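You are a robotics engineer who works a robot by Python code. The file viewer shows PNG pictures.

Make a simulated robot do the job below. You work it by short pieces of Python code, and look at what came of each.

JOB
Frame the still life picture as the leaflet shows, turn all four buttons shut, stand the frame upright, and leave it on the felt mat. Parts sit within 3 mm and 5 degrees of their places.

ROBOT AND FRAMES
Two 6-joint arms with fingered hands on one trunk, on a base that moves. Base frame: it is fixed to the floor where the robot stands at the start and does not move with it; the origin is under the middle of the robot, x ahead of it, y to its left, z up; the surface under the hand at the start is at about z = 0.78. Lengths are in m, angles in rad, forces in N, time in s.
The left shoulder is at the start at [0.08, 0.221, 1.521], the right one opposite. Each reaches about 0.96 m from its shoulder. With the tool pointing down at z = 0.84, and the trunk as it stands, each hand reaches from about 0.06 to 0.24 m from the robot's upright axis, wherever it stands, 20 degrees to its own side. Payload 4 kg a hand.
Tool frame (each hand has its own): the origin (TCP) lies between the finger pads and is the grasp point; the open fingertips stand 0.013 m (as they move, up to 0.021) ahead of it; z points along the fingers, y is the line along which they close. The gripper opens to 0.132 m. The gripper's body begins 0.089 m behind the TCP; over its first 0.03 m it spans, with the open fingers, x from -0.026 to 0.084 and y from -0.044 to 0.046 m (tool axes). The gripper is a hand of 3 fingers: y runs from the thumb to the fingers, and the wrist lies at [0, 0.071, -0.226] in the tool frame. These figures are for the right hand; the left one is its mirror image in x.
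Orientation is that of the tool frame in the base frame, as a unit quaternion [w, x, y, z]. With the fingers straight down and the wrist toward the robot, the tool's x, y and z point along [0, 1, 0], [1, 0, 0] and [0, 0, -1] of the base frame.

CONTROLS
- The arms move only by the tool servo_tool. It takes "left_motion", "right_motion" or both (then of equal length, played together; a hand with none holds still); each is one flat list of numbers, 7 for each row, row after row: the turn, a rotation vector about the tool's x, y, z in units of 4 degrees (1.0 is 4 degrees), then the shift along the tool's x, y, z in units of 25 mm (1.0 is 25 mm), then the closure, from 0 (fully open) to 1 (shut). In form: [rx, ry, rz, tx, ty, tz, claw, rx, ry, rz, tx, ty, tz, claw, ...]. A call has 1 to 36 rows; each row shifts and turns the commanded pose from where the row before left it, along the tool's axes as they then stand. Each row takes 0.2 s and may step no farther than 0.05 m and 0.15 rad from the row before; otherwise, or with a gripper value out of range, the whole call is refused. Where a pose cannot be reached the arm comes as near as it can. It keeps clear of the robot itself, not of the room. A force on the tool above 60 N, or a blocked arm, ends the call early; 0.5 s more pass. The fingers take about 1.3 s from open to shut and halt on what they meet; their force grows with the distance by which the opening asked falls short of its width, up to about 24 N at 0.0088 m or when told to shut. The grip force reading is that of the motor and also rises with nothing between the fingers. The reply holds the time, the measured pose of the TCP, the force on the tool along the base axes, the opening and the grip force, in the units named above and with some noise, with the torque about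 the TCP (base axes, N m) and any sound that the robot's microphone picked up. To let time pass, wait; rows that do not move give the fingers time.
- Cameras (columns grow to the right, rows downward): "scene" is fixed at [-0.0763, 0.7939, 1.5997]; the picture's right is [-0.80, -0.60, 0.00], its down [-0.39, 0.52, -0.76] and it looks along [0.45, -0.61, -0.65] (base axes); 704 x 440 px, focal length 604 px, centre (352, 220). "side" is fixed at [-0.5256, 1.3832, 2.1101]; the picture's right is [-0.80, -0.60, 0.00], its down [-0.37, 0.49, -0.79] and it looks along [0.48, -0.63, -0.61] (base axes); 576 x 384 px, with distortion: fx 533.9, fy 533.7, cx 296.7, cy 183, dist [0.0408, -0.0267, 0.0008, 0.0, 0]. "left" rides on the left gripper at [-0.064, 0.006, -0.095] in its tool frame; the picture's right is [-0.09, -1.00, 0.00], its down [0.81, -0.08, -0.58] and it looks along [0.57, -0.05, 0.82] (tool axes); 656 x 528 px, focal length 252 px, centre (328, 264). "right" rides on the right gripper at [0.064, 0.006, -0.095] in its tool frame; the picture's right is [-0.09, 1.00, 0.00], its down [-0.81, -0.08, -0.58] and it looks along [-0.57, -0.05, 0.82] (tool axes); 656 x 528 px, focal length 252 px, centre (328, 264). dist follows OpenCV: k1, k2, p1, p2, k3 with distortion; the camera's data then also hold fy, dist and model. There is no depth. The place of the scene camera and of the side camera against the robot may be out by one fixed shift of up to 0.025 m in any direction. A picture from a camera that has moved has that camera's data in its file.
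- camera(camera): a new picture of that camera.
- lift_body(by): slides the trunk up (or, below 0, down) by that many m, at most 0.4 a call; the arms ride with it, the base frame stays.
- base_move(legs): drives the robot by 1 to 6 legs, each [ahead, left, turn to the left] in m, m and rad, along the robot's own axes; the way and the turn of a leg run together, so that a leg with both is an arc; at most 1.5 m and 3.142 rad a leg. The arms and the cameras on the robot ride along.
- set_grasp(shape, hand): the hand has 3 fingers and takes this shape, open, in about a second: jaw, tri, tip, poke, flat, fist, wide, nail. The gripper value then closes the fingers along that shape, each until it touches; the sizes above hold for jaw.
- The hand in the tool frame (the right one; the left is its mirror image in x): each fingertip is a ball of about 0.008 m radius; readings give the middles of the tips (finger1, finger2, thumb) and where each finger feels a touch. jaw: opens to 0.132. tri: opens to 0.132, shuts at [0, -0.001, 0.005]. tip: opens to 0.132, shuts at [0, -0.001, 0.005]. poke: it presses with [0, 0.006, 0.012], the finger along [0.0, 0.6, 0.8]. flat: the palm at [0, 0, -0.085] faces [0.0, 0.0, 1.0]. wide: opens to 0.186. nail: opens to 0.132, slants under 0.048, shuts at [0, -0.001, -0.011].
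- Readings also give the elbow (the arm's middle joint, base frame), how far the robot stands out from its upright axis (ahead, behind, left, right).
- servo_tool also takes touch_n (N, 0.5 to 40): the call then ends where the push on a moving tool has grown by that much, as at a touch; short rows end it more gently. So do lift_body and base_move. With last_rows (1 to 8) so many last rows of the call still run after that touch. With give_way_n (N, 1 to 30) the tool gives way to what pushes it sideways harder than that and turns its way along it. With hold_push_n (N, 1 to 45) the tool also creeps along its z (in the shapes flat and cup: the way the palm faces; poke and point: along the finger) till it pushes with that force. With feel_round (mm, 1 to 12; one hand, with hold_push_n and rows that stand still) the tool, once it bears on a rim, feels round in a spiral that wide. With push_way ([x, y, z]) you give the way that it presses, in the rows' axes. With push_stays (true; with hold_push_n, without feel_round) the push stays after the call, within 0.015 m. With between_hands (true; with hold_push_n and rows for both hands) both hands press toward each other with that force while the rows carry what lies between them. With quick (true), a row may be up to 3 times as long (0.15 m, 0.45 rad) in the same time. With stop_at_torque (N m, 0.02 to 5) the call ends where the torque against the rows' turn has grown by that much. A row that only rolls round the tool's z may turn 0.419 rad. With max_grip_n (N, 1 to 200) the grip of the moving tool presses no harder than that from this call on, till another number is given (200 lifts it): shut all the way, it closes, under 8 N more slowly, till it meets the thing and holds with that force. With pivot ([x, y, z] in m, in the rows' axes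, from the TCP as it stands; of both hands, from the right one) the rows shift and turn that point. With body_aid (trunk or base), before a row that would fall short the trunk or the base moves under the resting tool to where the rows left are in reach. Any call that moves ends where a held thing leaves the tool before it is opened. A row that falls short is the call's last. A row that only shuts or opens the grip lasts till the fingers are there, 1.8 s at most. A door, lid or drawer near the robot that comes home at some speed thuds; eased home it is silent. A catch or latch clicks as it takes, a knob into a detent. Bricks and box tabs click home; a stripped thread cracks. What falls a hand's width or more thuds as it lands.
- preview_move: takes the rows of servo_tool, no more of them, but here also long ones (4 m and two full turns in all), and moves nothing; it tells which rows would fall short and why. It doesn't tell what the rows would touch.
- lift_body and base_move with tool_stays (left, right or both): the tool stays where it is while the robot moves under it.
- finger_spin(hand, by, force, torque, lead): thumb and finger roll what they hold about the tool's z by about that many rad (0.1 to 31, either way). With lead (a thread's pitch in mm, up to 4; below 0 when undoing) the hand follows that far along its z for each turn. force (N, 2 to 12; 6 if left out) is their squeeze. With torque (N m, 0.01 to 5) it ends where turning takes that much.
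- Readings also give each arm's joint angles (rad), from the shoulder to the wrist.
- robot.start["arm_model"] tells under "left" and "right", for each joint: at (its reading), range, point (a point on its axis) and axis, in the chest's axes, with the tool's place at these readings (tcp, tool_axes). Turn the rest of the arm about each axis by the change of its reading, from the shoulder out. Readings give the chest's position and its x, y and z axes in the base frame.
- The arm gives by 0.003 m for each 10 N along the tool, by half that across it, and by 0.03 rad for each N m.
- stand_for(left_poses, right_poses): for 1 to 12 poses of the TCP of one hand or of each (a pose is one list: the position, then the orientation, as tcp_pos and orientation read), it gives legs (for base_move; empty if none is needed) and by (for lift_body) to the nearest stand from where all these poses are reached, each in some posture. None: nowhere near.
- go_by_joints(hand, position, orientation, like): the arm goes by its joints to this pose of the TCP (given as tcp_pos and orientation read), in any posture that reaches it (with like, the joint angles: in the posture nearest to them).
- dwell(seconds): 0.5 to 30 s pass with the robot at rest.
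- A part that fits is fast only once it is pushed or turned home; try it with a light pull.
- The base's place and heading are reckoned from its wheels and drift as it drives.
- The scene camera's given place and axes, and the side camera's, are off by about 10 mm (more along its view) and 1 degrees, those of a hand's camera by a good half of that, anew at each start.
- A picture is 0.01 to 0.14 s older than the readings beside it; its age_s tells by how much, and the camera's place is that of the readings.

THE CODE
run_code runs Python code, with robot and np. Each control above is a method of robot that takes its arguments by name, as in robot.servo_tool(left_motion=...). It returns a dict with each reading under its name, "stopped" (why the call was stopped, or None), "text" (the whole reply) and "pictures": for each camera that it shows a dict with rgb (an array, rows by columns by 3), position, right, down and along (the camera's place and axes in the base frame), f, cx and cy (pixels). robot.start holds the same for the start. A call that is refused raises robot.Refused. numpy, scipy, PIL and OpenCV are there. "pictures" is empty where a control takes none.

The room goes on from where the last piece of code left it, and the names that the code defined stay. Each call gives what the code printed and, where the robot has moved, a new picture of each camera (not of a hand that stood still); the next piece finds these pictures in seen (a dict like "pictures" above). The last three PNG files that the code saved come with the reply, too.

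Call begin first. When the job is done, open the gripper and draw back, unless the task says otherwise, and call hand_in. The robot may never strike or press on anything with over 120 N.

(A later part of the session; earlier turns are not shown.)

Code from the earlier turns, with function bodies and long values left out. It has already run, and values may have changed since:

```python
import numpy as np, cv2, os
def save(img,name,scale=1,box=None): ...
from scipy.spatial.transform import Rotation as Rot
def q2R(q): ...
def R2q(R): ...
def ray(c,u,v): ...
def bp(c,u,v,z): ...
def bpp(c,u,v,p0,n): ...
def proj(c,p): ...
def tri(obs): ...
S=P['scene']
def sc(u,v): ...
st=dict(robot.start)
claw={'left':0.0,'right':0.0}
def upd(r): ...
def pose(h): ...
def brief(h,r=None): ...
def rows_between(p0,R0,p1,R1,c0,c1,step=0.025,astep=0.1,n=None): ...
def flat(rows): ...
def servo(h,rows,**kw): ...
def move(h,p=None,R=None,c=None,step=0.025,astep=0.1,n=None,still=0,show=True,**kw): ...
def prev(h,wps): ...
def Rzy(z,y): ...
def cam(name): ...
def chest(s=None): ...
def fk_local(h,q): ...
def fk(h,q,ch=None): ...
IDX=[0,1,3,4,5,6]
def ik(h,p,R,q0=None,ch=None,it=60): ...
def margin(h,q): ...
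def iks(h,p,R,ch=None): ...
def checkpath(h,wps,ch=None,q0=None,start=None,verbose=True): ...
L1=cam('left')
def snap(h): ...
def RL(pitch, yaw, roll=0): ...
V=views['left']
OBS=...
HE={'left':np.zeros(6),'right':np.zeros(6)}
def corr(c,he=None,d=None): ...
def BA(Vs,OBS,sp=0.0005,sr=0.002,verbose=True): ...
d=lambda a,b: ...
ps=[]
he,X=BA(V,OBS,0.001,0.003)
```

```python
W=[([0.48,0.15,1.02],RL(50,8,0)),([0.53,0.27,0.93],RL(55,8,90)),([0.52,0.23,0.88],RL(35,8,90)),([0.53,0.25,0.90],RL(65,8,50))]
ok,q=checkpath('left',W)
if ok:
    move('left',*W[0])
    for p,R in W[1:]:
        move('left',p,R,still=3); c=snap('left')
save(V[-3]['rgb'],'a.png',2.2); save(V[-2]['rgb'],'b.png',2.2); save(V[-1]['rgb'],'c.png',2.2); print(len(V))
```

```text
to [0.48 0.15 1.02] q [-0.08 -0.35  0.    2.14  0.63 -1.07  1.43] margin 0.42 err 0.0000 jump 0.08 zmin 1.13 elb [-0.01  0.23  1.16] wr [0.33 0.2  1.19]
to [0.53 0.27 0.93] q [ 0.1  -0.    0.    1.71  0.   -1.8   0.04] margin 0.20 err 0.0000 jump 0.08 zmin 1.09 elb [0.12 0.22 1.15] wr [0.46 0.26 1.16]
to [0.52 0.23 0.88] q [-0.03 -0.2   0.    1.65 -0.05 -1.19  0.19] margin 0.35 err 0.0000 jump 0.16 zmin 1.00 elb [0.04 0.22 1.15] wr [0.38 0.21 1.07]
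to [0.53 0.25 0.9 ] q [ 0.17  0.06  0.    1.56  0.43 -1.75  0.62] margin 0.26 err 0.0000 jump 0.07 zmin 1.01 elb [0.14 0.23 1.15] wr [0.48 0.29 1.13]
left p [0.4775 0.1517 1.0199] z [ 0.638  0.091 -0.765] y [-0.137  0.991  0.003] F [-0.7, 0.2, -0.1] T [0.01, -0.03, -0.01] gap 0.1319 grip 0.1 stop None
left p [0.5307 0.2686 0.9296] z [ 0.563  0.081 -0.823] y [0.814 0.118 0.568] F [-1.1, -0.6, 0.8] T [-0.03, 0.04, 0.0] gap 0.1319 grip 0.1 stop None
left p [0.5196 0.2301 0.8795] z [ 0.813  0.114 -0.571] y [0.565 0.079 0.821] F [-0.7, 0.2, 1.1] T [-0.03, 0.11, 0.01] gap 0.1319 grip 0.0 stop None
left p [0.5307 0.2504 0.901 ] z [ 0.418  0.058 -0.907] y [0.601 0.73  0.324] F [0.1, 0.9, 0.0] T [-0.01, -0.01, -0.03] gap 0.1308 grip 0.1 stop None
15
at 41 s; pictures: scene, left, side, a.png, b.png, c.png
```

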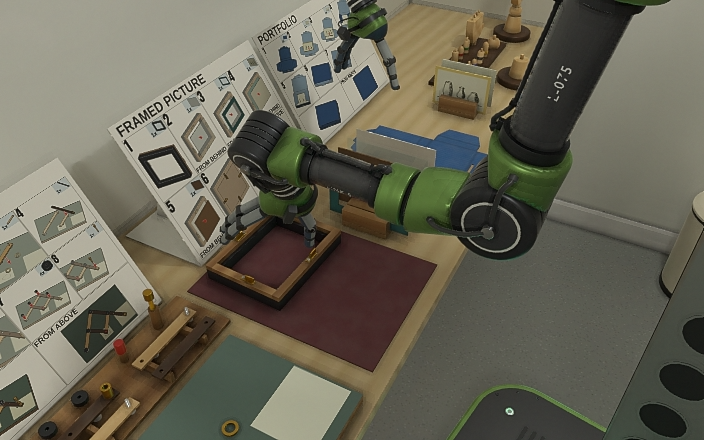

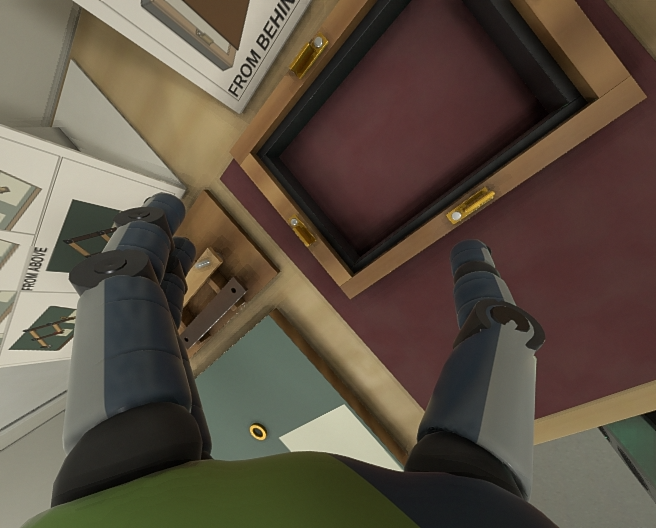

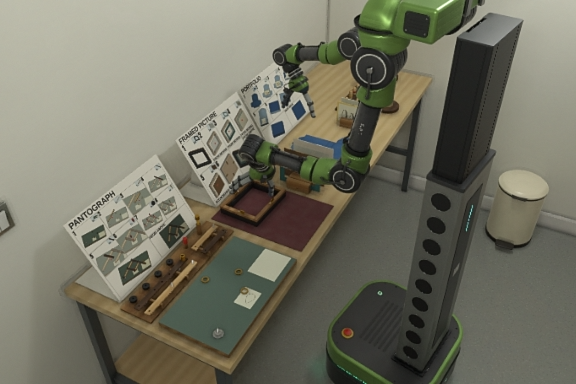

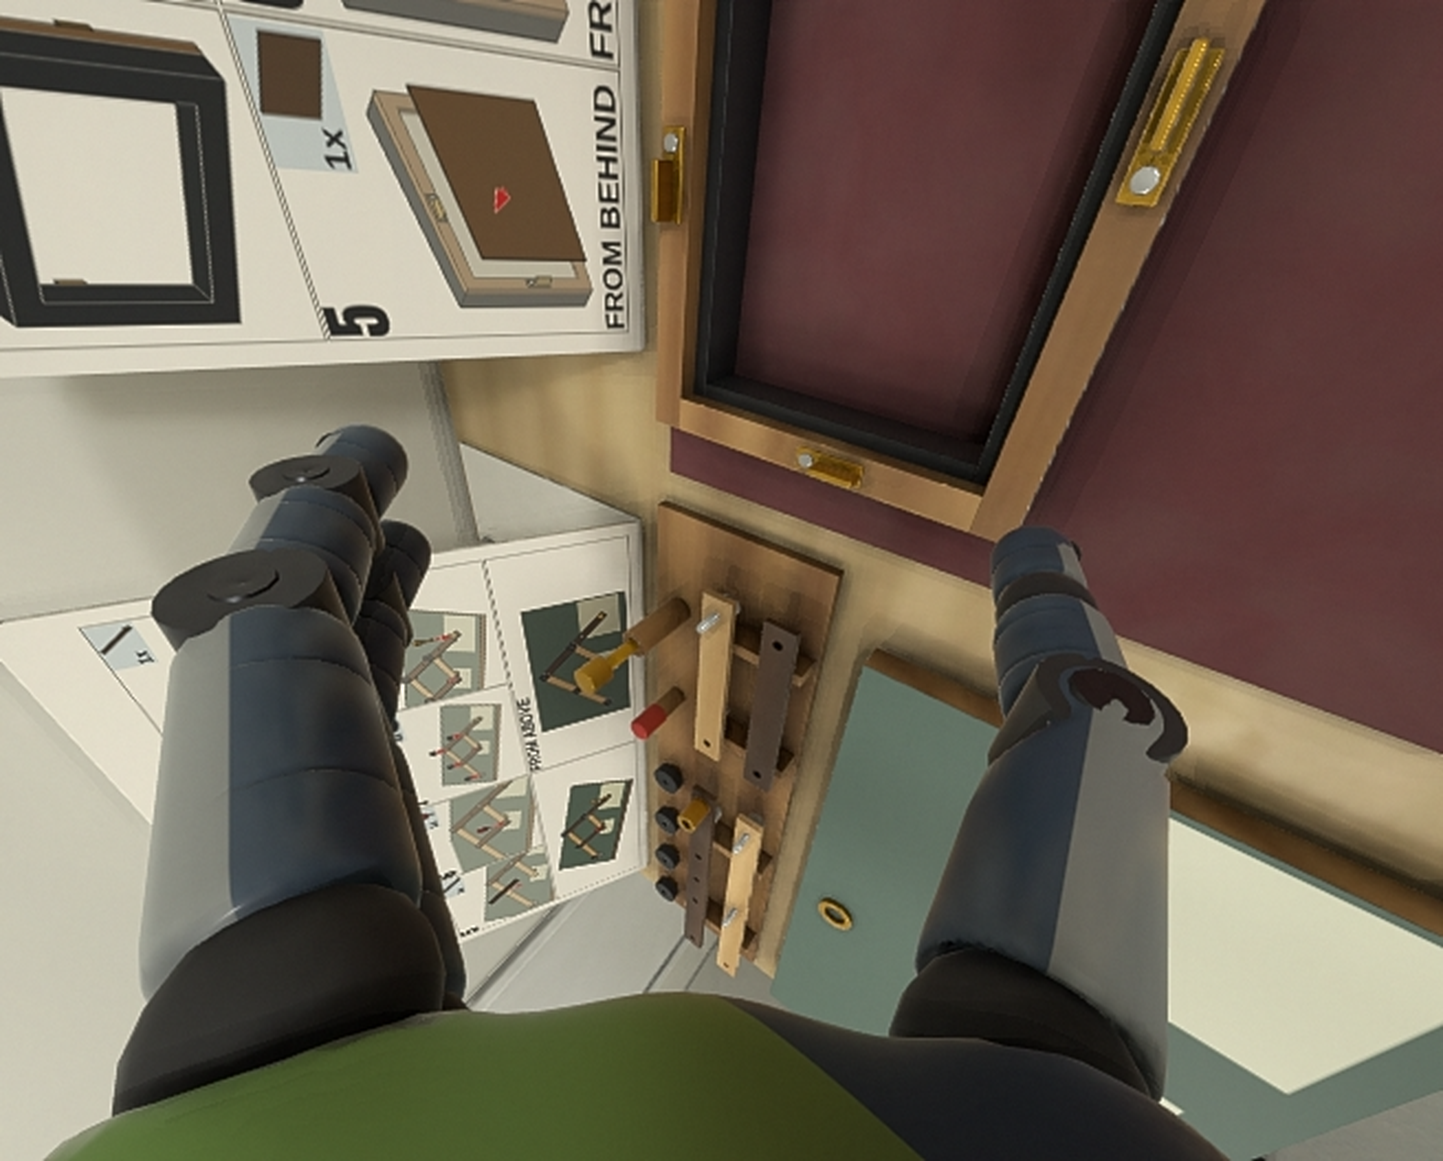

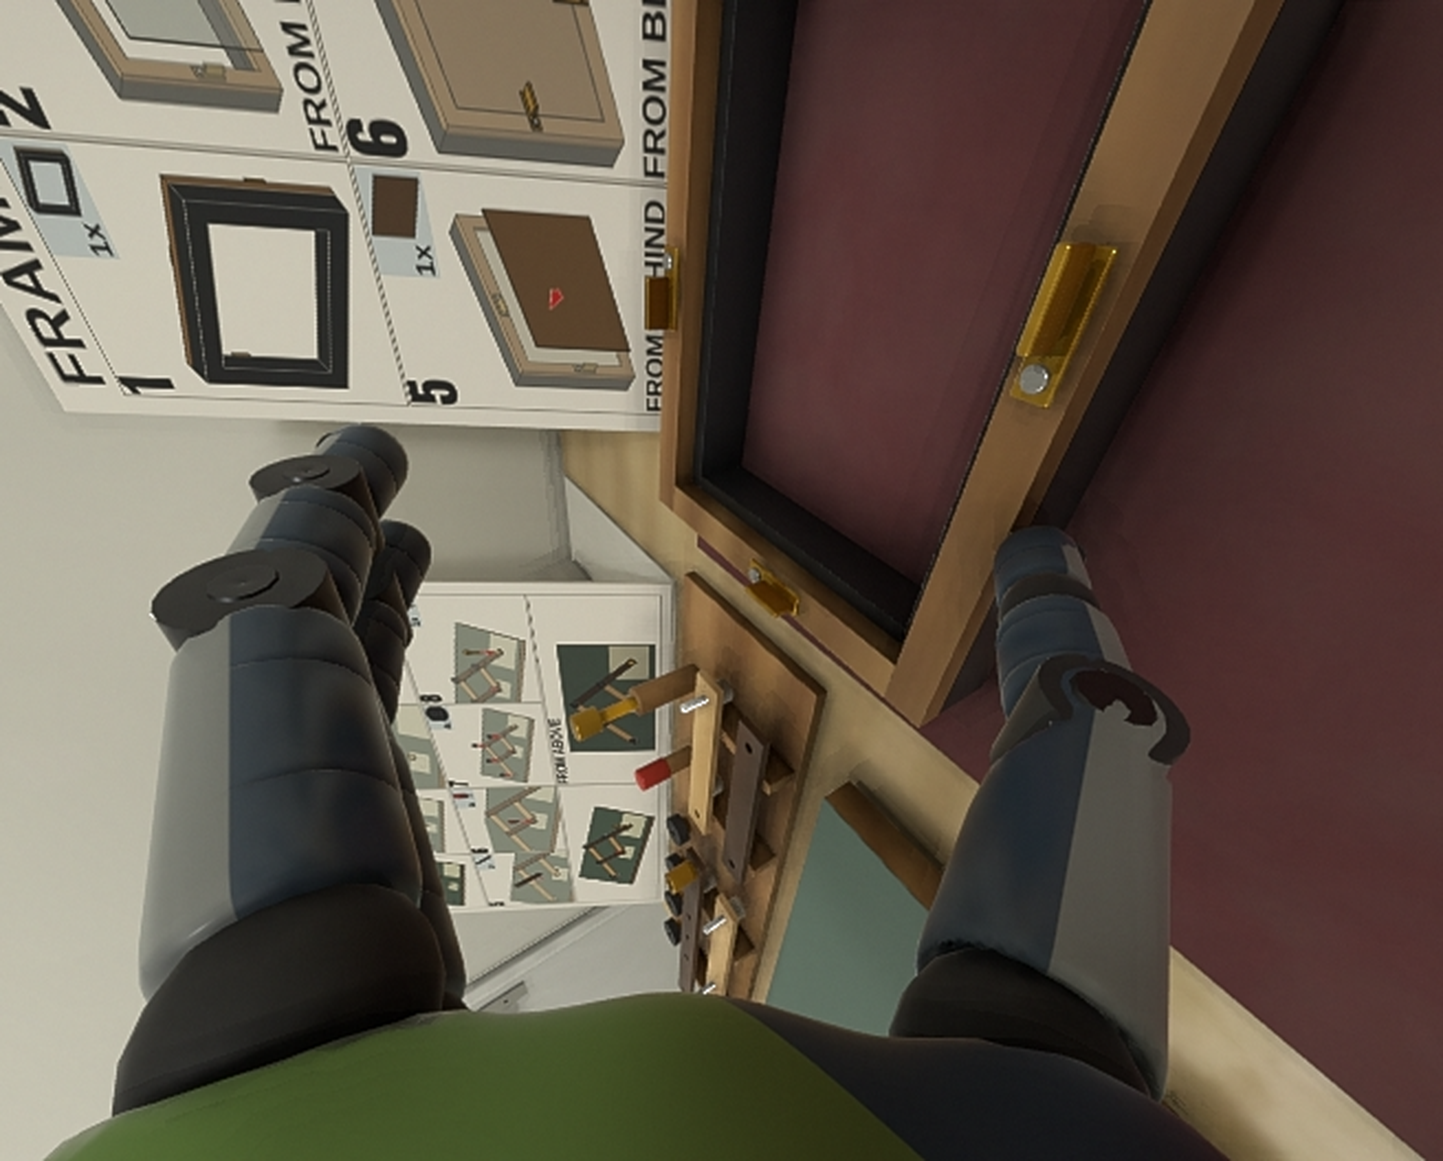

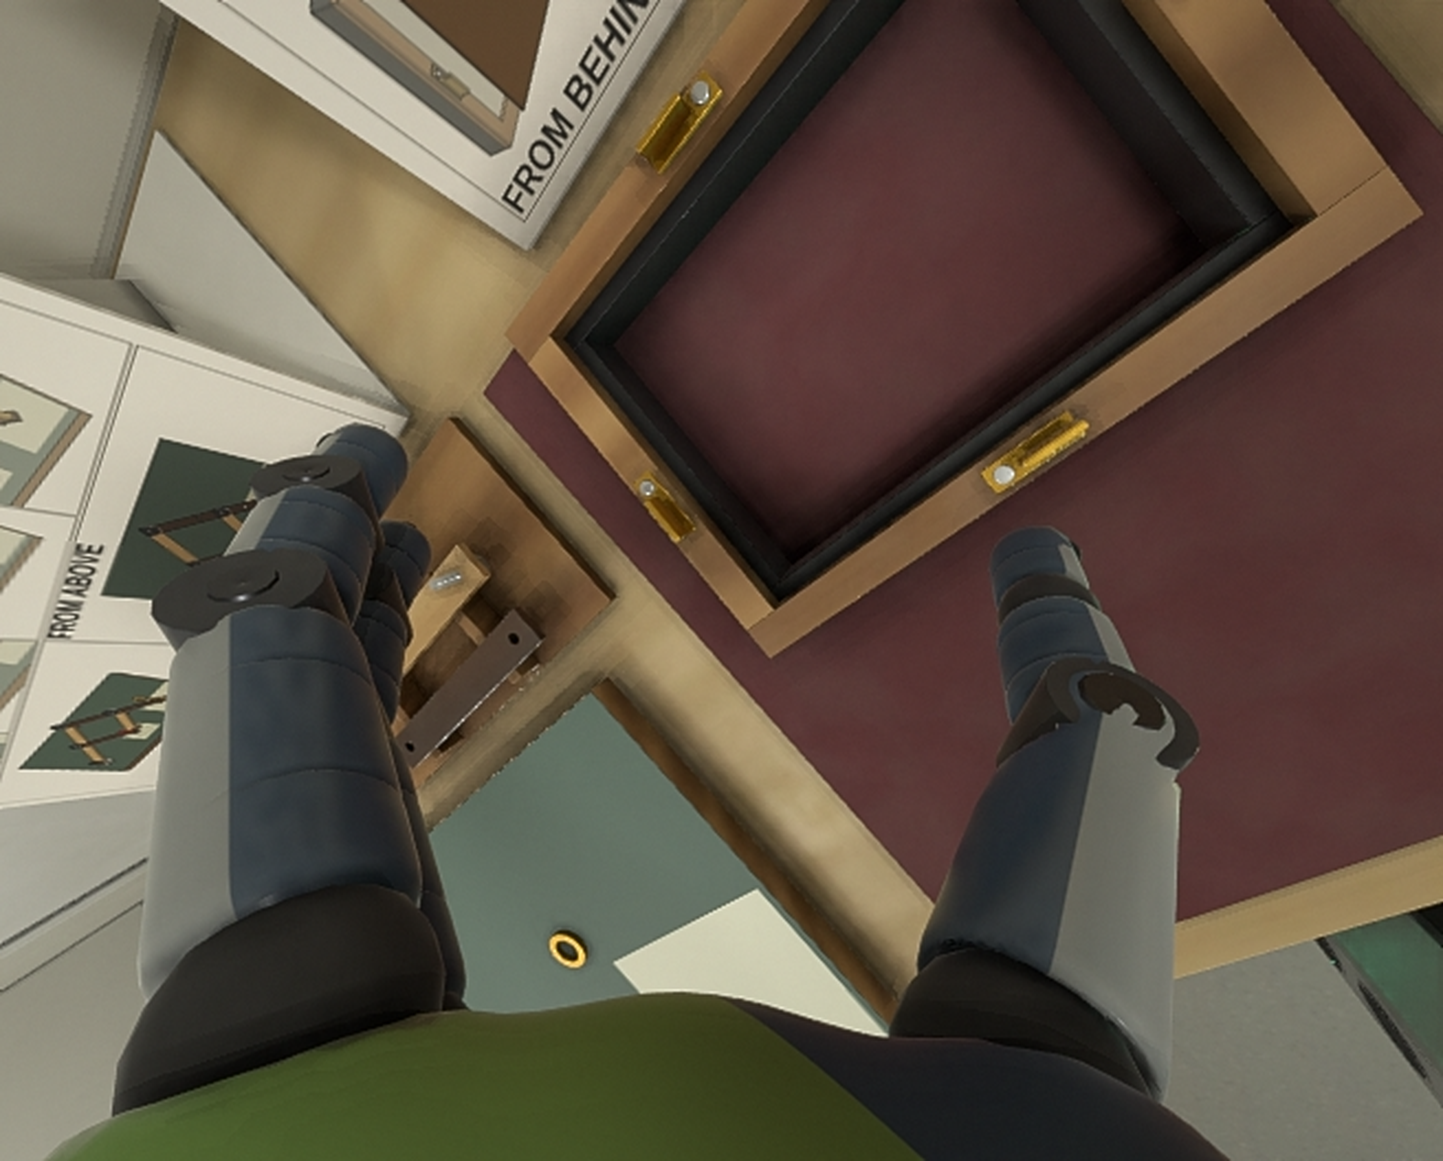

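```python
def Rz(deg): return Rot.from_euler('z',deg,degrees=True).as_matrix()
BOX={}  # name: centre, R, half sizes
BOX['table']=(np.array([0.6,0.0,0.73]),Rz(10),np.array([0.318,1.5,0.05]))
BOX['frame']=(np.array([0.571,0.199,0.797]),Rz(8),np.array([0.0825,0.1055,0.018]))
BOX['rack']=(np.array([0.506,-0.050,0.85]),Rz(9.7),np.array([0.09,0.062,0.074]))
Ry=lambda a: Rot.from_euler('y',a,degrees=True).as_matrix()
# leaflets: measure plane from two views
a,_=tri([(corr(V[2]),572/2.2,200/2.2),(corr(V[7]),564/2.2,268/2.2),(corr(V[9]),384/2.2,125/2.2)]); print('leaf BL',a,_)
L1['hand']='left'
b,_=tri([(corr(L1),382/2.2,280/2.2),(corr(V[0]),205/2.4,106/2.4),(S,108,126)]); print('leaf TL',b,_)
u=Rz(10)[:,0]; tilt=np.degrees(np.arctan2((b-a)@u,b[2]-a[2])); print(tilt)
Rl=Rz(10)@Ry(tilt); BOX['leaf']=((a+b)/2+Rl[:,0]*0.05-Rl[:,1]*0.2,Rl,np.array([0.05,1.0,np.linalg.norm(b-a)/2]))
BOX['panto']=(np.array([0.58,0.56,0.80]),Rz(10),np.array([0.10,0.19,0.075]))
BOX['board']=(np.array([0.36,0.57,0.785]),Rz(10),np.array([0.13,0.19,0.012]))
def handpts(h,c):
    s=1 if h=='right' else -1; yt=0.074-0.066*c; out=[]
    for x,sg in ((0.012,1),(-0.012,1),(0,-1)):
        tip=np.array([x,sg*yt,0.005]); mid=np.array([x,sg*(0.036+0.034*(1-c)),-0.045]); base=np.array([x,sg*0.034,-0.089])
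        out+=[(tip,0.009,'tip'),((tip+mid)/2,0.011,'fing'),(mid,0.012,'fing'),((mid+base)/2,0.012,'fing'),(base,0.013,'fing')]
    out+=[(np.array([0,0,-0.115]),0.045,'body'),(np.array([0,0.035,-0.17]),0.048,'body'),(np.array([0,0.071,-0.226]),0.07,'wrist'),(np.array([s*0.064,0.006,-0.10]),0.026,'cam')]
    return out
def boxd(b,p):
    c,R,hs=b; q=np.abs(R.T@(p-c))-hs
    return np.linalg.norm(np.maximum(q,0))+min(q.max(),0)
def clear(h,p,R,c,q=None,extra=()):
    pts=[(p+R@x,r,n) for x,r,n in list(handpts(h,c))+list(extra)]
    if q is not None:
        J=fk(h,q)[2]; pts+=[(J[3],0.085,'elbow'),(J[4],0.07,'fore'),((J[4]+J[5])/2,0.055,'fore')]
    return {k:min((boxd(b,x)-r,n) for x,r,n in pts) for k,b in BOX.items()}
def check(h,wps,c=None,extra=(),start=None,q0=None,lim=0.04):
    c=claw[h] if c is None else c
    p0,R0=start or pose(h); q=np.array(st[h+'_joint angles'] if q0 is None else q0,float); ok=True; worst=9
    for p,R in wps:
        p=np.array(p,float); rv=Rot.from_matrix(R0.T@R).as_rotvec()
        n=max(1,int(max(np.linalg.norm(p-p0)/0.015,np.linalg.norm(rv)/0.08))); mm=9; me=0; mj=0; cl={}
        for i in range(1,n+1):
            pi=p0+(p-p0)*i/n; Ri=R0@Rot.from_rotvec(rv*i/n).as_matrix()
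            qn,e=ik(h,pi,Ri,q); mj=max(mj,np.abs(qn-q).max()); q=qn
            mm=min(mm,margin(h,q)); me=max(me,e)
            for k,v in clear(h,pi,Ri,c,q,extra).items(): cl[k]=min(cl.get(k,(9,'')),v)
        worst=min(worst,min(v[0] for v in cl.values()))
        print('to',p,'q',q[IDX].round(2),'mg %.2f err %.4f jump %.2f'%(mm,me,mj),' '.join('%s:%.3f(%s)'%(k,*v) for k,v in cl.items() if v[0]<lim))
        ok&=me<1e-3 and mj<0.6; p0,R0=p,R
    return ok,worst
def go(h,wps,minclear=0.015,c=None,extra=(),snapit=False,**kw):
    ok,w=check(h,wps,c,extra)
    if not ok or w<minclear: print('NOT MOVED',ok,w); return False
    for p,R in wps:
        r=move(h,p,R,c=c,still=3 if snapit else 0,**kw)
        if r['stopped'] or 'out of reach' in r['text']: print(r['text']); return False
        if snapit: snap(h)
    return True
go('left',[([0.52,0.22,0.93],RL(58,8,0)),([0.49,0.21,0.88],RL(58,8,0))],snapit=True)
save(V[-2]['rgb'],'a.png',2.2); save(V[-1]['rgb'],'b.png',2.2); print(len(V))
```

```text
leaf BL [0.6777 0.2999 0.7824] [array([ 0.6, -0.8]), array([-0.2, -0.3]), array([-0.2,  0.9])]
leaf TL [0.8134 0.3174 1.044 ] [array([-0.4,  4.2]), array([-0.5,  4. ]), array([-1.5, -4.3])]
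27.59231467931312
to [0.52 0.22 0.93] q [ 0.17 -0.17  1.78  0.78 -1.2   1.2 ] mg 0.29 err 0.0000 jump 0.07 
to [0.49 0.21 0.88] q [ 0.15 -0.23  1.69  0.82 -1.08  1.09] mg 0.81 err 0.0000 jump 0.04 
left p [0.5189 0.2197 0.9293] z [ 0.521  0.076 -0.85 ] y [-0.141  0.99   0.001] F [0.5, 0.6, 0.8] T [-0.01, -0.01, 0.01] gap 0.1308 grip 0.2 stop None
left p [0.4905 0.2116 0.8795] z [ 0.532  0.076 -0.844] y [-0.139  0.99   0.001] F [0.0, -0.3, -0.3] T [0.03, -0.01, -0.01] gap 0.1308 grip 0.0 stop None
17
at 45 s; pictures: scene, left, side, a.png, b.png
```

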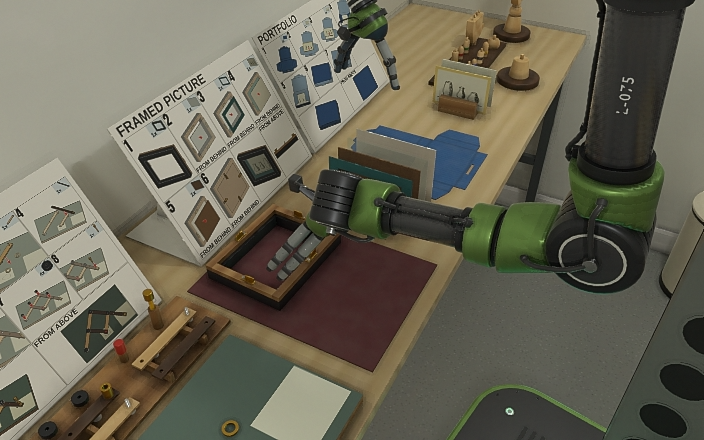

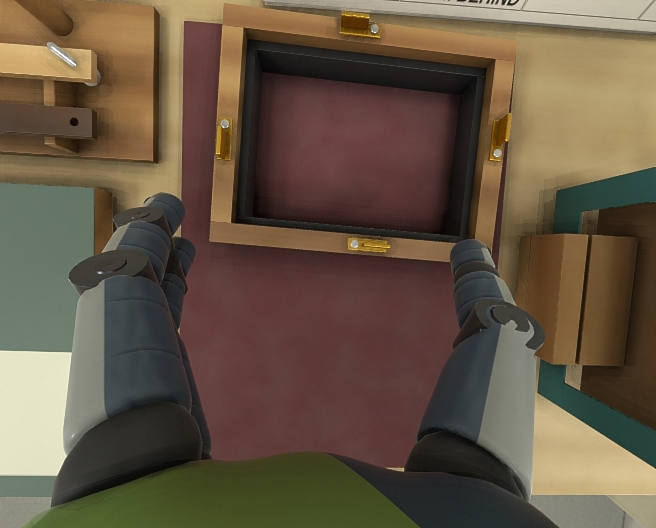

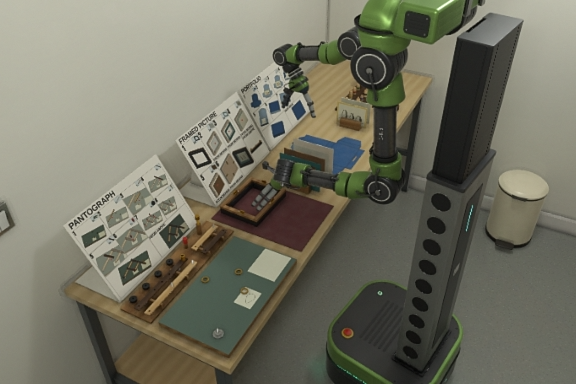

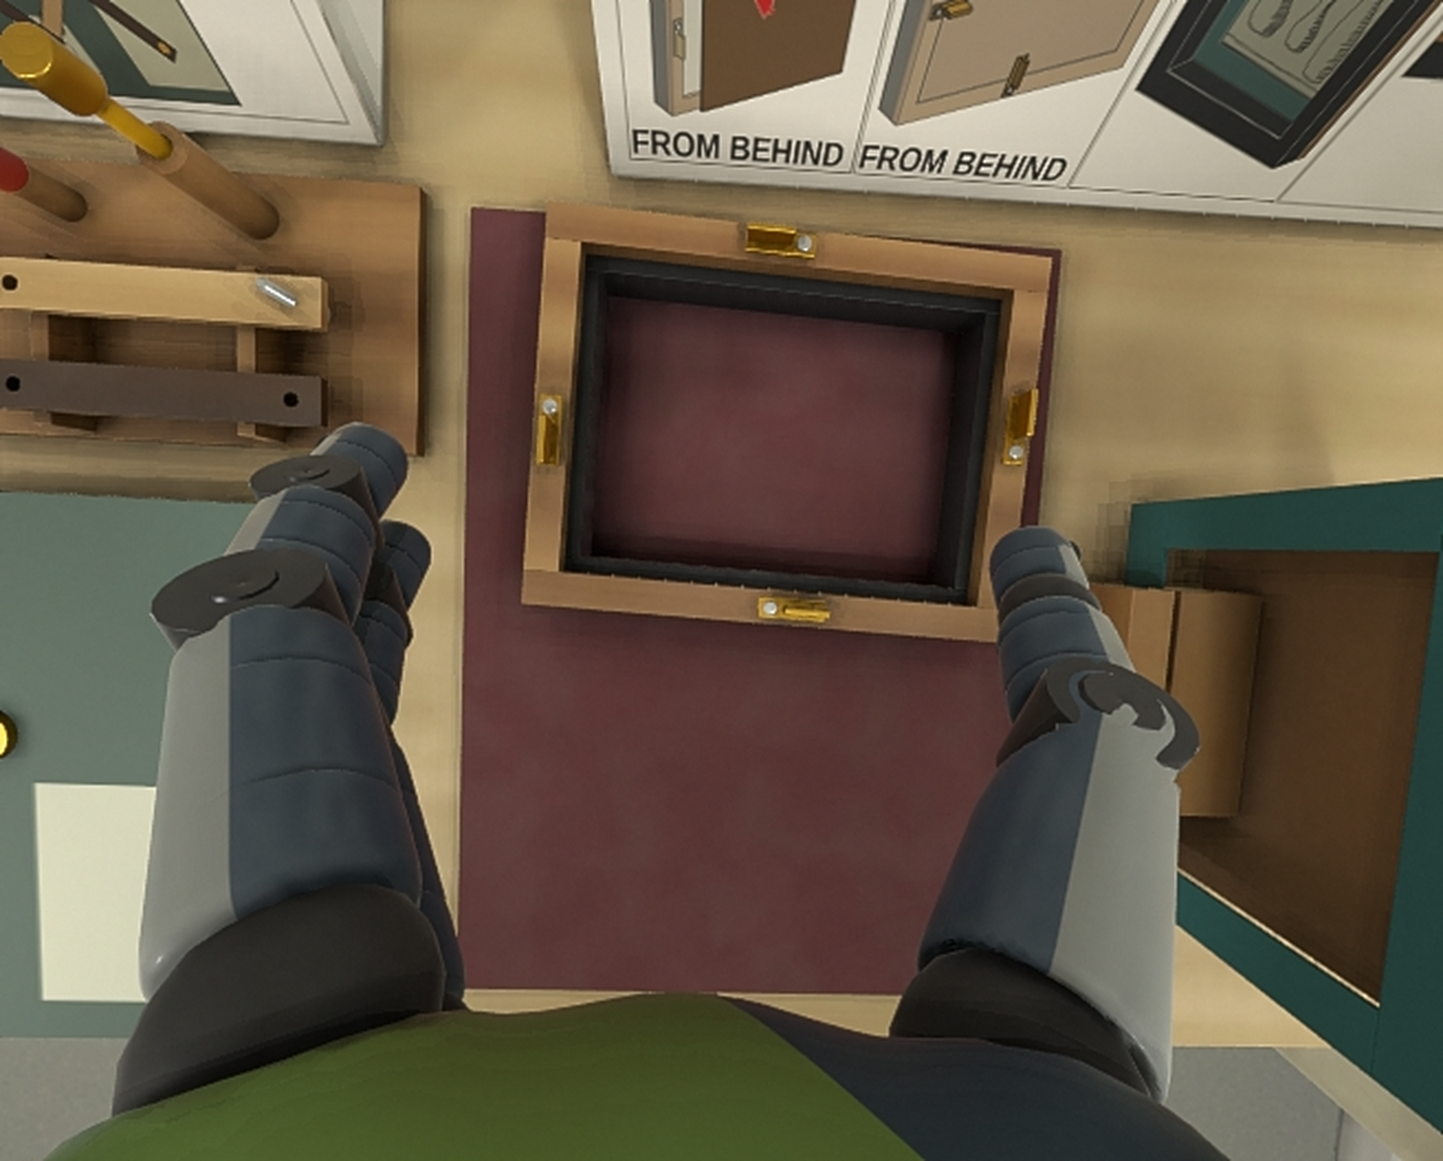

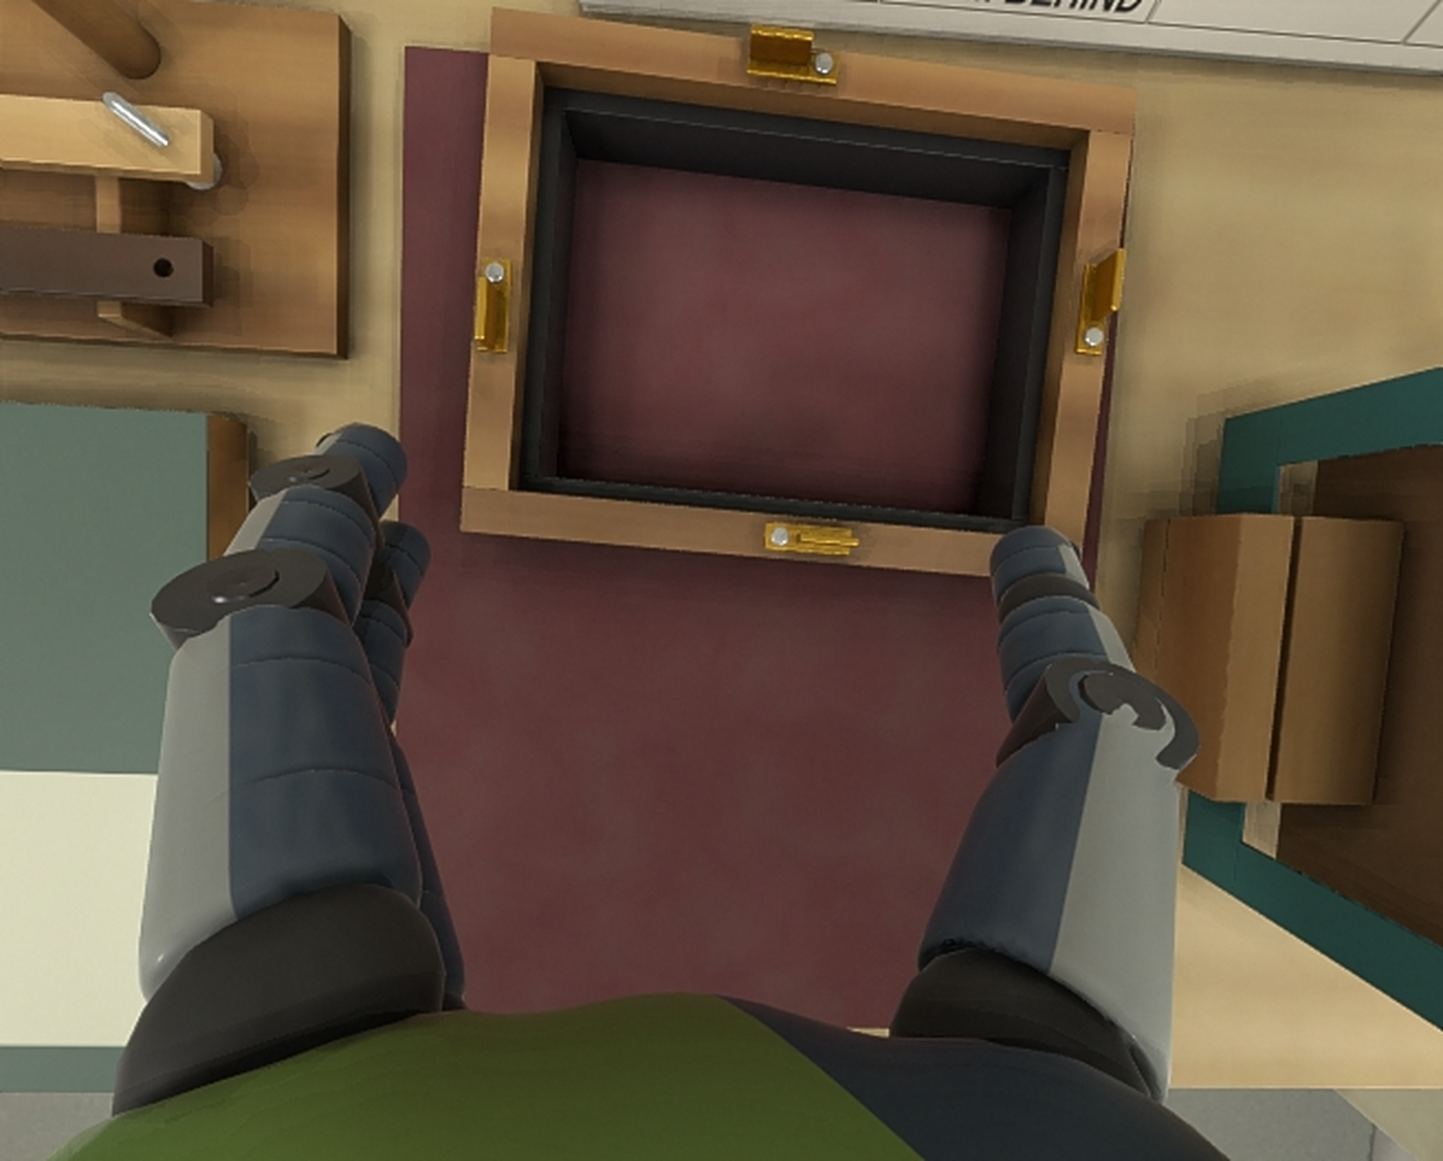

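```python
OBS[12]=dict(sF=(671,141),sL=(806,461),sN=(1146,180),oFL=(657,421),iFL=(681,398),iNL=(983,494),mFL=(671,471),hole=(777,646))
OBS[13]=dict(sN2=(1035,378),sL2=(755,576),iFL2=(675,485),iNL2=(895,663),oNL2=(921,724),hole=(750,748))
OBS[14]=dict(sF2=(700,93),sL2=(647,488),sN2=(1003,475),oFL2=(506,334),oNL2=(771,658),oNR2=(1422,212),iFL2=(552,335),iNL2=(775,607),iNR2=(1317,216),mFL=(484,393),hole=(514,638))
OBS[15]=dict(sF2=(804,242),sL2=(549,406),sR2=(1016,452),sN2=(769,608),oFL2=(548,201),oFR2=(1054,258),oNL2=(522,603),iFL2=(581,241),iFR2=(1014,290),iNL2=(559,571),iNR2=(977,607),mFL=(471,208),mFR=(1062,250),hole=(291,400))
OBS[16]=dict(sF2=(823,63),sL2=(494,272),sR2=(1094,337),sN2=(780,537),oFL2=(493,7),oFR2=(1136,88),oNL2=(461,529),iFL2=(536,61),iFR2=(1089,129),iNL2=(509,490),mFL=(405,46),hole=(164,267))
he,X=BA(V,OBS,0.001,0.003); HE['left']=he.copy()
for n in X: print(n,X[n])
check('left',[([0.42,0.36,0.98],RL(50,8,0))])
WR=[([0.60,-0.15,1.03],RL(70,10,110)),([0.55,0.05,1.03],RL(55,30,180)),([0.55,0.18,0.95],RL(55,30,180)),([0.58,0.15,0.95],RL(55,55,180)),([0.52,0.2,0.93],RL(50,0,180)),([0.54,0.16,0.95],RL(55,15,130))]
check('right',WR)
```

```text
he [ 0.0029  0.0039 -0.0083 -0.0061 -0.0068  0.0006] sd [0.0008 0.0015 0.0019 0.0029 0.003  0.0031] rms 0.28906756122301447
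[[ 0.5273  0.0191  0.3783 -1.079  -0.683   0.309 ]
 [-0.8122 -1.0917 -0.1929 -1.1936  0.9781 -2.3725]
 [ 0.3974  0.0267  0.1515  2.0425 -3.376   1.3243]
 [-0.2261  0.5214 -0.1743 -0.5706  1.1254  0.3907]
 [ 0.1631  0.3408 -0.7449  1.4406  1.3776  0.5481]
 [-0.5939  0.1416 -0.2249 -0.1575 -0.0058 -1.1407]
 [ 0.3329 -0.1487  0.6585  0.2594 -0.74   -0.1818]
 [ 0.0844  0.1891  0.4098  1.5256 -0.6203  0.3517]
 [-0.4614 -0.0062 -0.1667  0.2272  1.3704 -1.1564]
 [-0.3859 -0.2715  0.481  -0.8157  0.0032  0.5691]
 [ 0.4129 -0.1552 -0.2451 -0.2777  0.0123  0.0681]
 [ 0.3887  0.151  -0.2983 -0.4672 -0.7865  1.862 ]]
bF [ 0.5911 -0.0165  0.9244]
bN [ 0.4149 -0.0463  0.9241]
gF [ 0.5972 -0.0558  0.9243]
gN [ 0.4208 -0.086   0.925 ]
gNb [ 0.4225 -0.0863  0.7927]
hole [0.5424 0.4022 0.8098]
iFL [0.626  0.2972 0.8152]
iFL2 [0.6302 0.2962 0.8164]
iFR [0.6503 0.1176 0.817 ]
iFR2 [0.6527 0.1174 0.8186]
iNL [0.492  0.278  0.8157]
iNL2 [0.4965 0.2782 0.8168]
iNR [0.517  0.0987 0.816 ]
iNR2 [0.5201 0.1003 0.8196]
mFL [0.6491 0.3588 0.7819]
mFR [0.6973 0.0825 0.7819]
mNR [0.3225 0.0184 0.781 ]
oFL [0.6381 0.3135 0.8154]
oFL2 [0.6424 0.3122 0.8166]
oFR [0.6679 0.1043 0.8158]
oFR2 [0.6696 0.1045 0.818 ]
oNL [0.475  0.2907 0.8151]
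oNL2 [0.48   0.2911 0.8155]
oNR [0.5042 0.0815 0.8157]
pF [ 0.6033 -0.0955  0.9256]
pN [ 0.4277 -0.1259  0.924 ]
pNb [ 0.4301 -0.1262  0.7928]
sF [0.6454 0.2082 0.8197]
sF2 [0.6501 0.2077 0.8193]
sL [0.5577 0.2953 0.8183]
sL2 [0.562  0.295  0.8199]
sN [0.4968 0.1873 0.8189]
sN2 [0.5005 0.1881 0.8195]
sR [0.5846 0.1007 0.8199]
sR2 [0.5874 0.1004 0.8206]
tF [0.5843 0.0208 0.9248]
tN [ 0.4082 -0.0097  0.9243]
tNb [ 0.4092 -0.0074  0.7898]
to [0.42 0.36 0.98] q [ 0.79 -0.31  1.99  0.95 -1.63  0.75] mg 0.37 err 0.0000 jump 0.06 
to [ 0.6  -0.15  1.03] q [-0.08  0.39  1.53  0.25 -2.01  0.34] mg 0.00 err 0.0977 jump 0.37 
to [0.55 0.05 1.03] q [-0.35  0.12  1.74  0.8  -1.44  1.24] mg 0.00 err 0.0793 jump 0.10 
to [0.55 0.18 0.95] q [-0.61  0.28  1.3   0.76 -1.06  1.22] mg 0.60 err 0.0000 jump 0.06 
to [0.58 0.15 0.95] q [-0.43  0.45  1.05  0.9  -1.47  0.73] mg 0.54 err 0.0000 jump 0.11 
to [0.52 0.2  0.93] q [-0.87  0.22  1.28  0.07 -0.56  2.13] mg 0.62 err 0.0000 jump 0.21 
to [0.54 0.16 0.95] q [-0.68  0.33  1.31  0.38 -1.44  0.97] mg 0.57 err 0.0000 jump 0.15
at 45 s; pictures: none, as the robot has not moved
```

```python
BOX['table']=(np.array([0.6,0.0,0.731]),Rz(10),np.array([0.318,1.5,0.05]))
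BOX['frame']=(np.array([0.575,0.198,0.80]),Rz(7.3),np.array([0.0825,0.1055,0.018]))
BOX['rack']=(np.array([0.506,-0.052,0.852]),Rz(9.7),np.array([0.09,0.062,0.074]))
go('left',[([0.42,0.38,0.98],RL(50,8,0))])
WR=[([0.68,-0.20,1.02],RL(45,5,110)),([0.55,0.05,1.03],RL(50,20,170)),([0.55,0.18,0.95],RL(55,30,180)),([0.58,0.15,0.95],RL(55,55,180)),([0.52,0.2,0.93],RL(55,5,180)),([0.54,0.2,0.95],RL(55,15,130))]
check('right',WR); print(prev('right',WR))
```

```text
to [0.42 0.38 0.98] q [ 0.84 -0.27  1.96  0.95 -1.68  0.72] mg 0.33 err 0.0000 jump 0.05 
left p [0.4204 0.3784 0.9789] z [ 0.635  0.082 -0.768] y [-0.137  0.99  -0.007] F [-0.8, 0.1, 0.3] T [0.0, 0.03, -0.02] gap 0.1308 grip 0.0 stop None
to [ 0.68 -0.2   1.02] q [ 0.03  0.31  1.51  0.24 -1.73  0.19] mg 0.00 err 0.0321 jump 0.26 
to [0.55 0.05 1.03] q [-0.41  0.06  1.79  0.68 -1.33  1.22] mg 0.27 err 0.0000 jump 0.06 
to [0.55 0.18 0.95] q [-0.61  0.28  1.3   0.77 -1.06  1.22] mg 0.70 err 0.0000 jump 0.06 
to [0.58 0.15 0.95] q [-0.43  0.45  1.04  0.9  -1.46  0.73] mg 0.54 err 0.0000 jump 0.11 
to [0.52 0.2  0.93] q [-0.82  0.24  1.29  0.3  -0.68  1.92] mg 0.62 err 0.0000 jump 0.18 
to [0.54 0.2  0.95] q [-0.74  0.41  1.19  0.37 -1.38  1.01] mg 0.63 err 0.0000 jump 0.11 
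right hand would fall short: row 1, 2, 3, 4, 5, 6, 7, 8, 9, 10, 11, 12 (row 1: joint 5 at its end (1 is at the shoulder); short by 0.01 m and 0.209 rad; another posture of the arm reaches the last pose; with body_aid the robot looks for a place from which the rows are in reach)
right fingertips at the last pose, as now bent (base frame): [[0.6, 0.178, 0.986], [0.593, 0.157, 0.977], [0.481, 0.236, 0.916]]
at 48 s; pictures: scene, left, side
```

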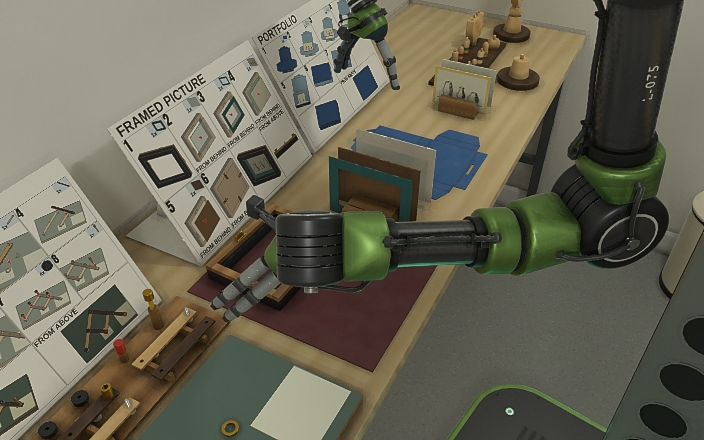

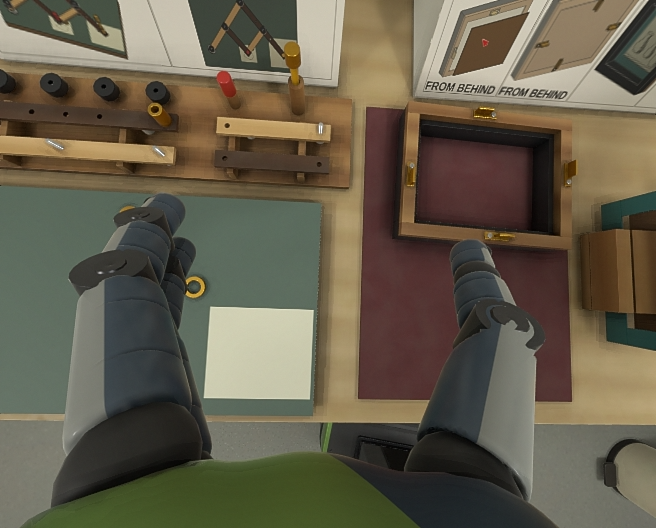

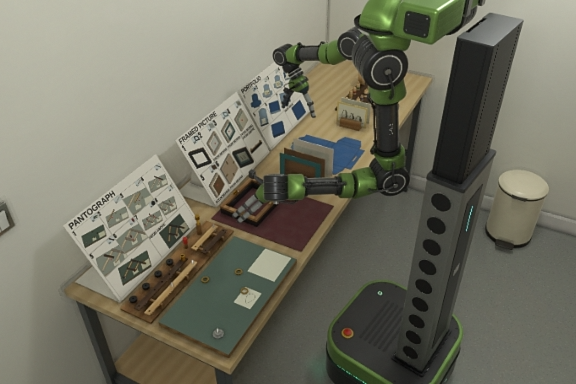

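```python
def nearest_ik(h,p,R):
    q0=np.array(st[h+'_joint angles']); S_=iks(h,p,R)
    return min(S_,key=lambda q:np.abs(q-q0).sum()) if S_ else None
def goj(h,p,R,q1=None,minclear=0.02,extra=(),do=True,step=0.03,astep=0.11):
    p=np.array(p,float); q0=np.array(st[h+'_joint angles']); q1=nearest_ik(h,p,R) if q1 is None else q1
    if q1 is None: print('no ik'); return False
    pa,Ra=pose(h); off=pa-fk(h,q0)[0]
    n=4
    while True:
        P_=[(pa,Ra)]; cl={}
        for i in range(1,n+1):
            q=q0+(q1-q0)*i/n; pp,RR=fk(h,q)[:2]; pp=pp+off*(1-i/n); P_.append((pp,RR))
        if max(max(np.linalg.norm(P_[i+1][0]-P_[i][0])/step,np.linalg.norm(Rot.from_matrix(P_[i][1].T@P_[i+1][1]).as_rotvec())/astep) for i in range(n))<1: break
        n+=1
    for i in range(1,n+1):
        for k,v in clear(h,*P_[i],claw[h],q0+(q1-q0)*i/n,extra).items(): cl[k]=min(cl.get(k,(9,'')),v)
    print('n',n,'q1',q1[IDX].round(2),' '.join('%s:%.3f(%s)'%(k,*v) for k,v in cl.items() if v[0]<0.07))
    if min(v[0] for v in cl.values())<minclear: print('NOT MOVED'); return False
    if not do: return True
    rows=[]
    for i in range(n):
        Ro=P_[i][1]; Rn=P_[i+1][1]
        u_,_,vt=np.linalg.svd(Ro); Ro=u_@vt; u_,_,vt=np.linalg.svd(Rn); Rn=u_@vt
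        rows+=rows_between(P_[i][0],Ro,P_[i+1][0],Rn,claw[h],claw[h],n=1)
    r=servo(h,rows); brief(h)
    if r['stopped'] or 'out of reach' in r['text']: print(r['text']); return False
    return True
goj('right',[0.58,-0.05,1.05],RL(50,20,170))
```

```text
n 15 q1 [-0.15  0.08  1.84  0.78 -1.54  1.07] rack:0.011(tip)
NOT MOVED
at 48 s; pictures: none, as the robot has not moved
```

```python
if goj('right',[0.60,-0.25,1.05],RL(45,10,140)):
    c=snap('right'); save(c['rgb'],'a.png',2.2)
    WR=[([0.55,0.05,1.04],RL(50,20,170)),([0.55,0.18,0.95],RL(55,30,180)),([0.58,0.15,0.95],RL(55,55,180)),([0.52,0.2,0.93],RL(55,5,180)),([0.54,0.2,0.95],RL(55,15,130))]
    check('right',WR); print(prev('right',WR))
```

```text
n 11 q1 [ 0.25  0.13  1.81  0.61 -1.85  0.44] 
right p [ 0.5964 -0.2508  1.0525] z [ 0.697  0.123 -0.707] y [ 0.582 -0.673  0.457] F [1.2, 0.1, 0.2] T [0.02, 0.0, 0.0] gap 0.1317 grip 0.0 stop None
to [0.55 0.05 1.04] q [-0.41  0.07  1.82  0.67 -1.35  1.24] mg 0.16 err 0.0000 jump 0.04 
to [0.55 0.18 0.95] q [-0.61  0.28  1.3   0.77 -1.06  1.22] mg 0.68 err 0.0000 jump 0.06 
to [0.58 0.15 0.95] q [-0.43  0.45  1.04  0.9  -1.46  0.72] mg 0.54 err 0.0000 jump 0.11 
to [0.52 0.2  0.93] q [-0.81  0.24  1.29  0.31 -0.68  1.92] mg 0.62 err 0.0000 jump 0.18 
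to [0.54 0.2  0.95] q [-0.73  0.41  1.19  0.37 -1.38  1.01] mg 0.63 err 0.0000 jump 0.11 
every row is in reach
right fingertips at the last pose, as now bent (base frame): [[0.604, 0.179, 0.984], [0.597, 0.158, 0.975], [0.485, 0.237, 0.915]]
at 50 s; pictures: scene, right, side, a.png
```

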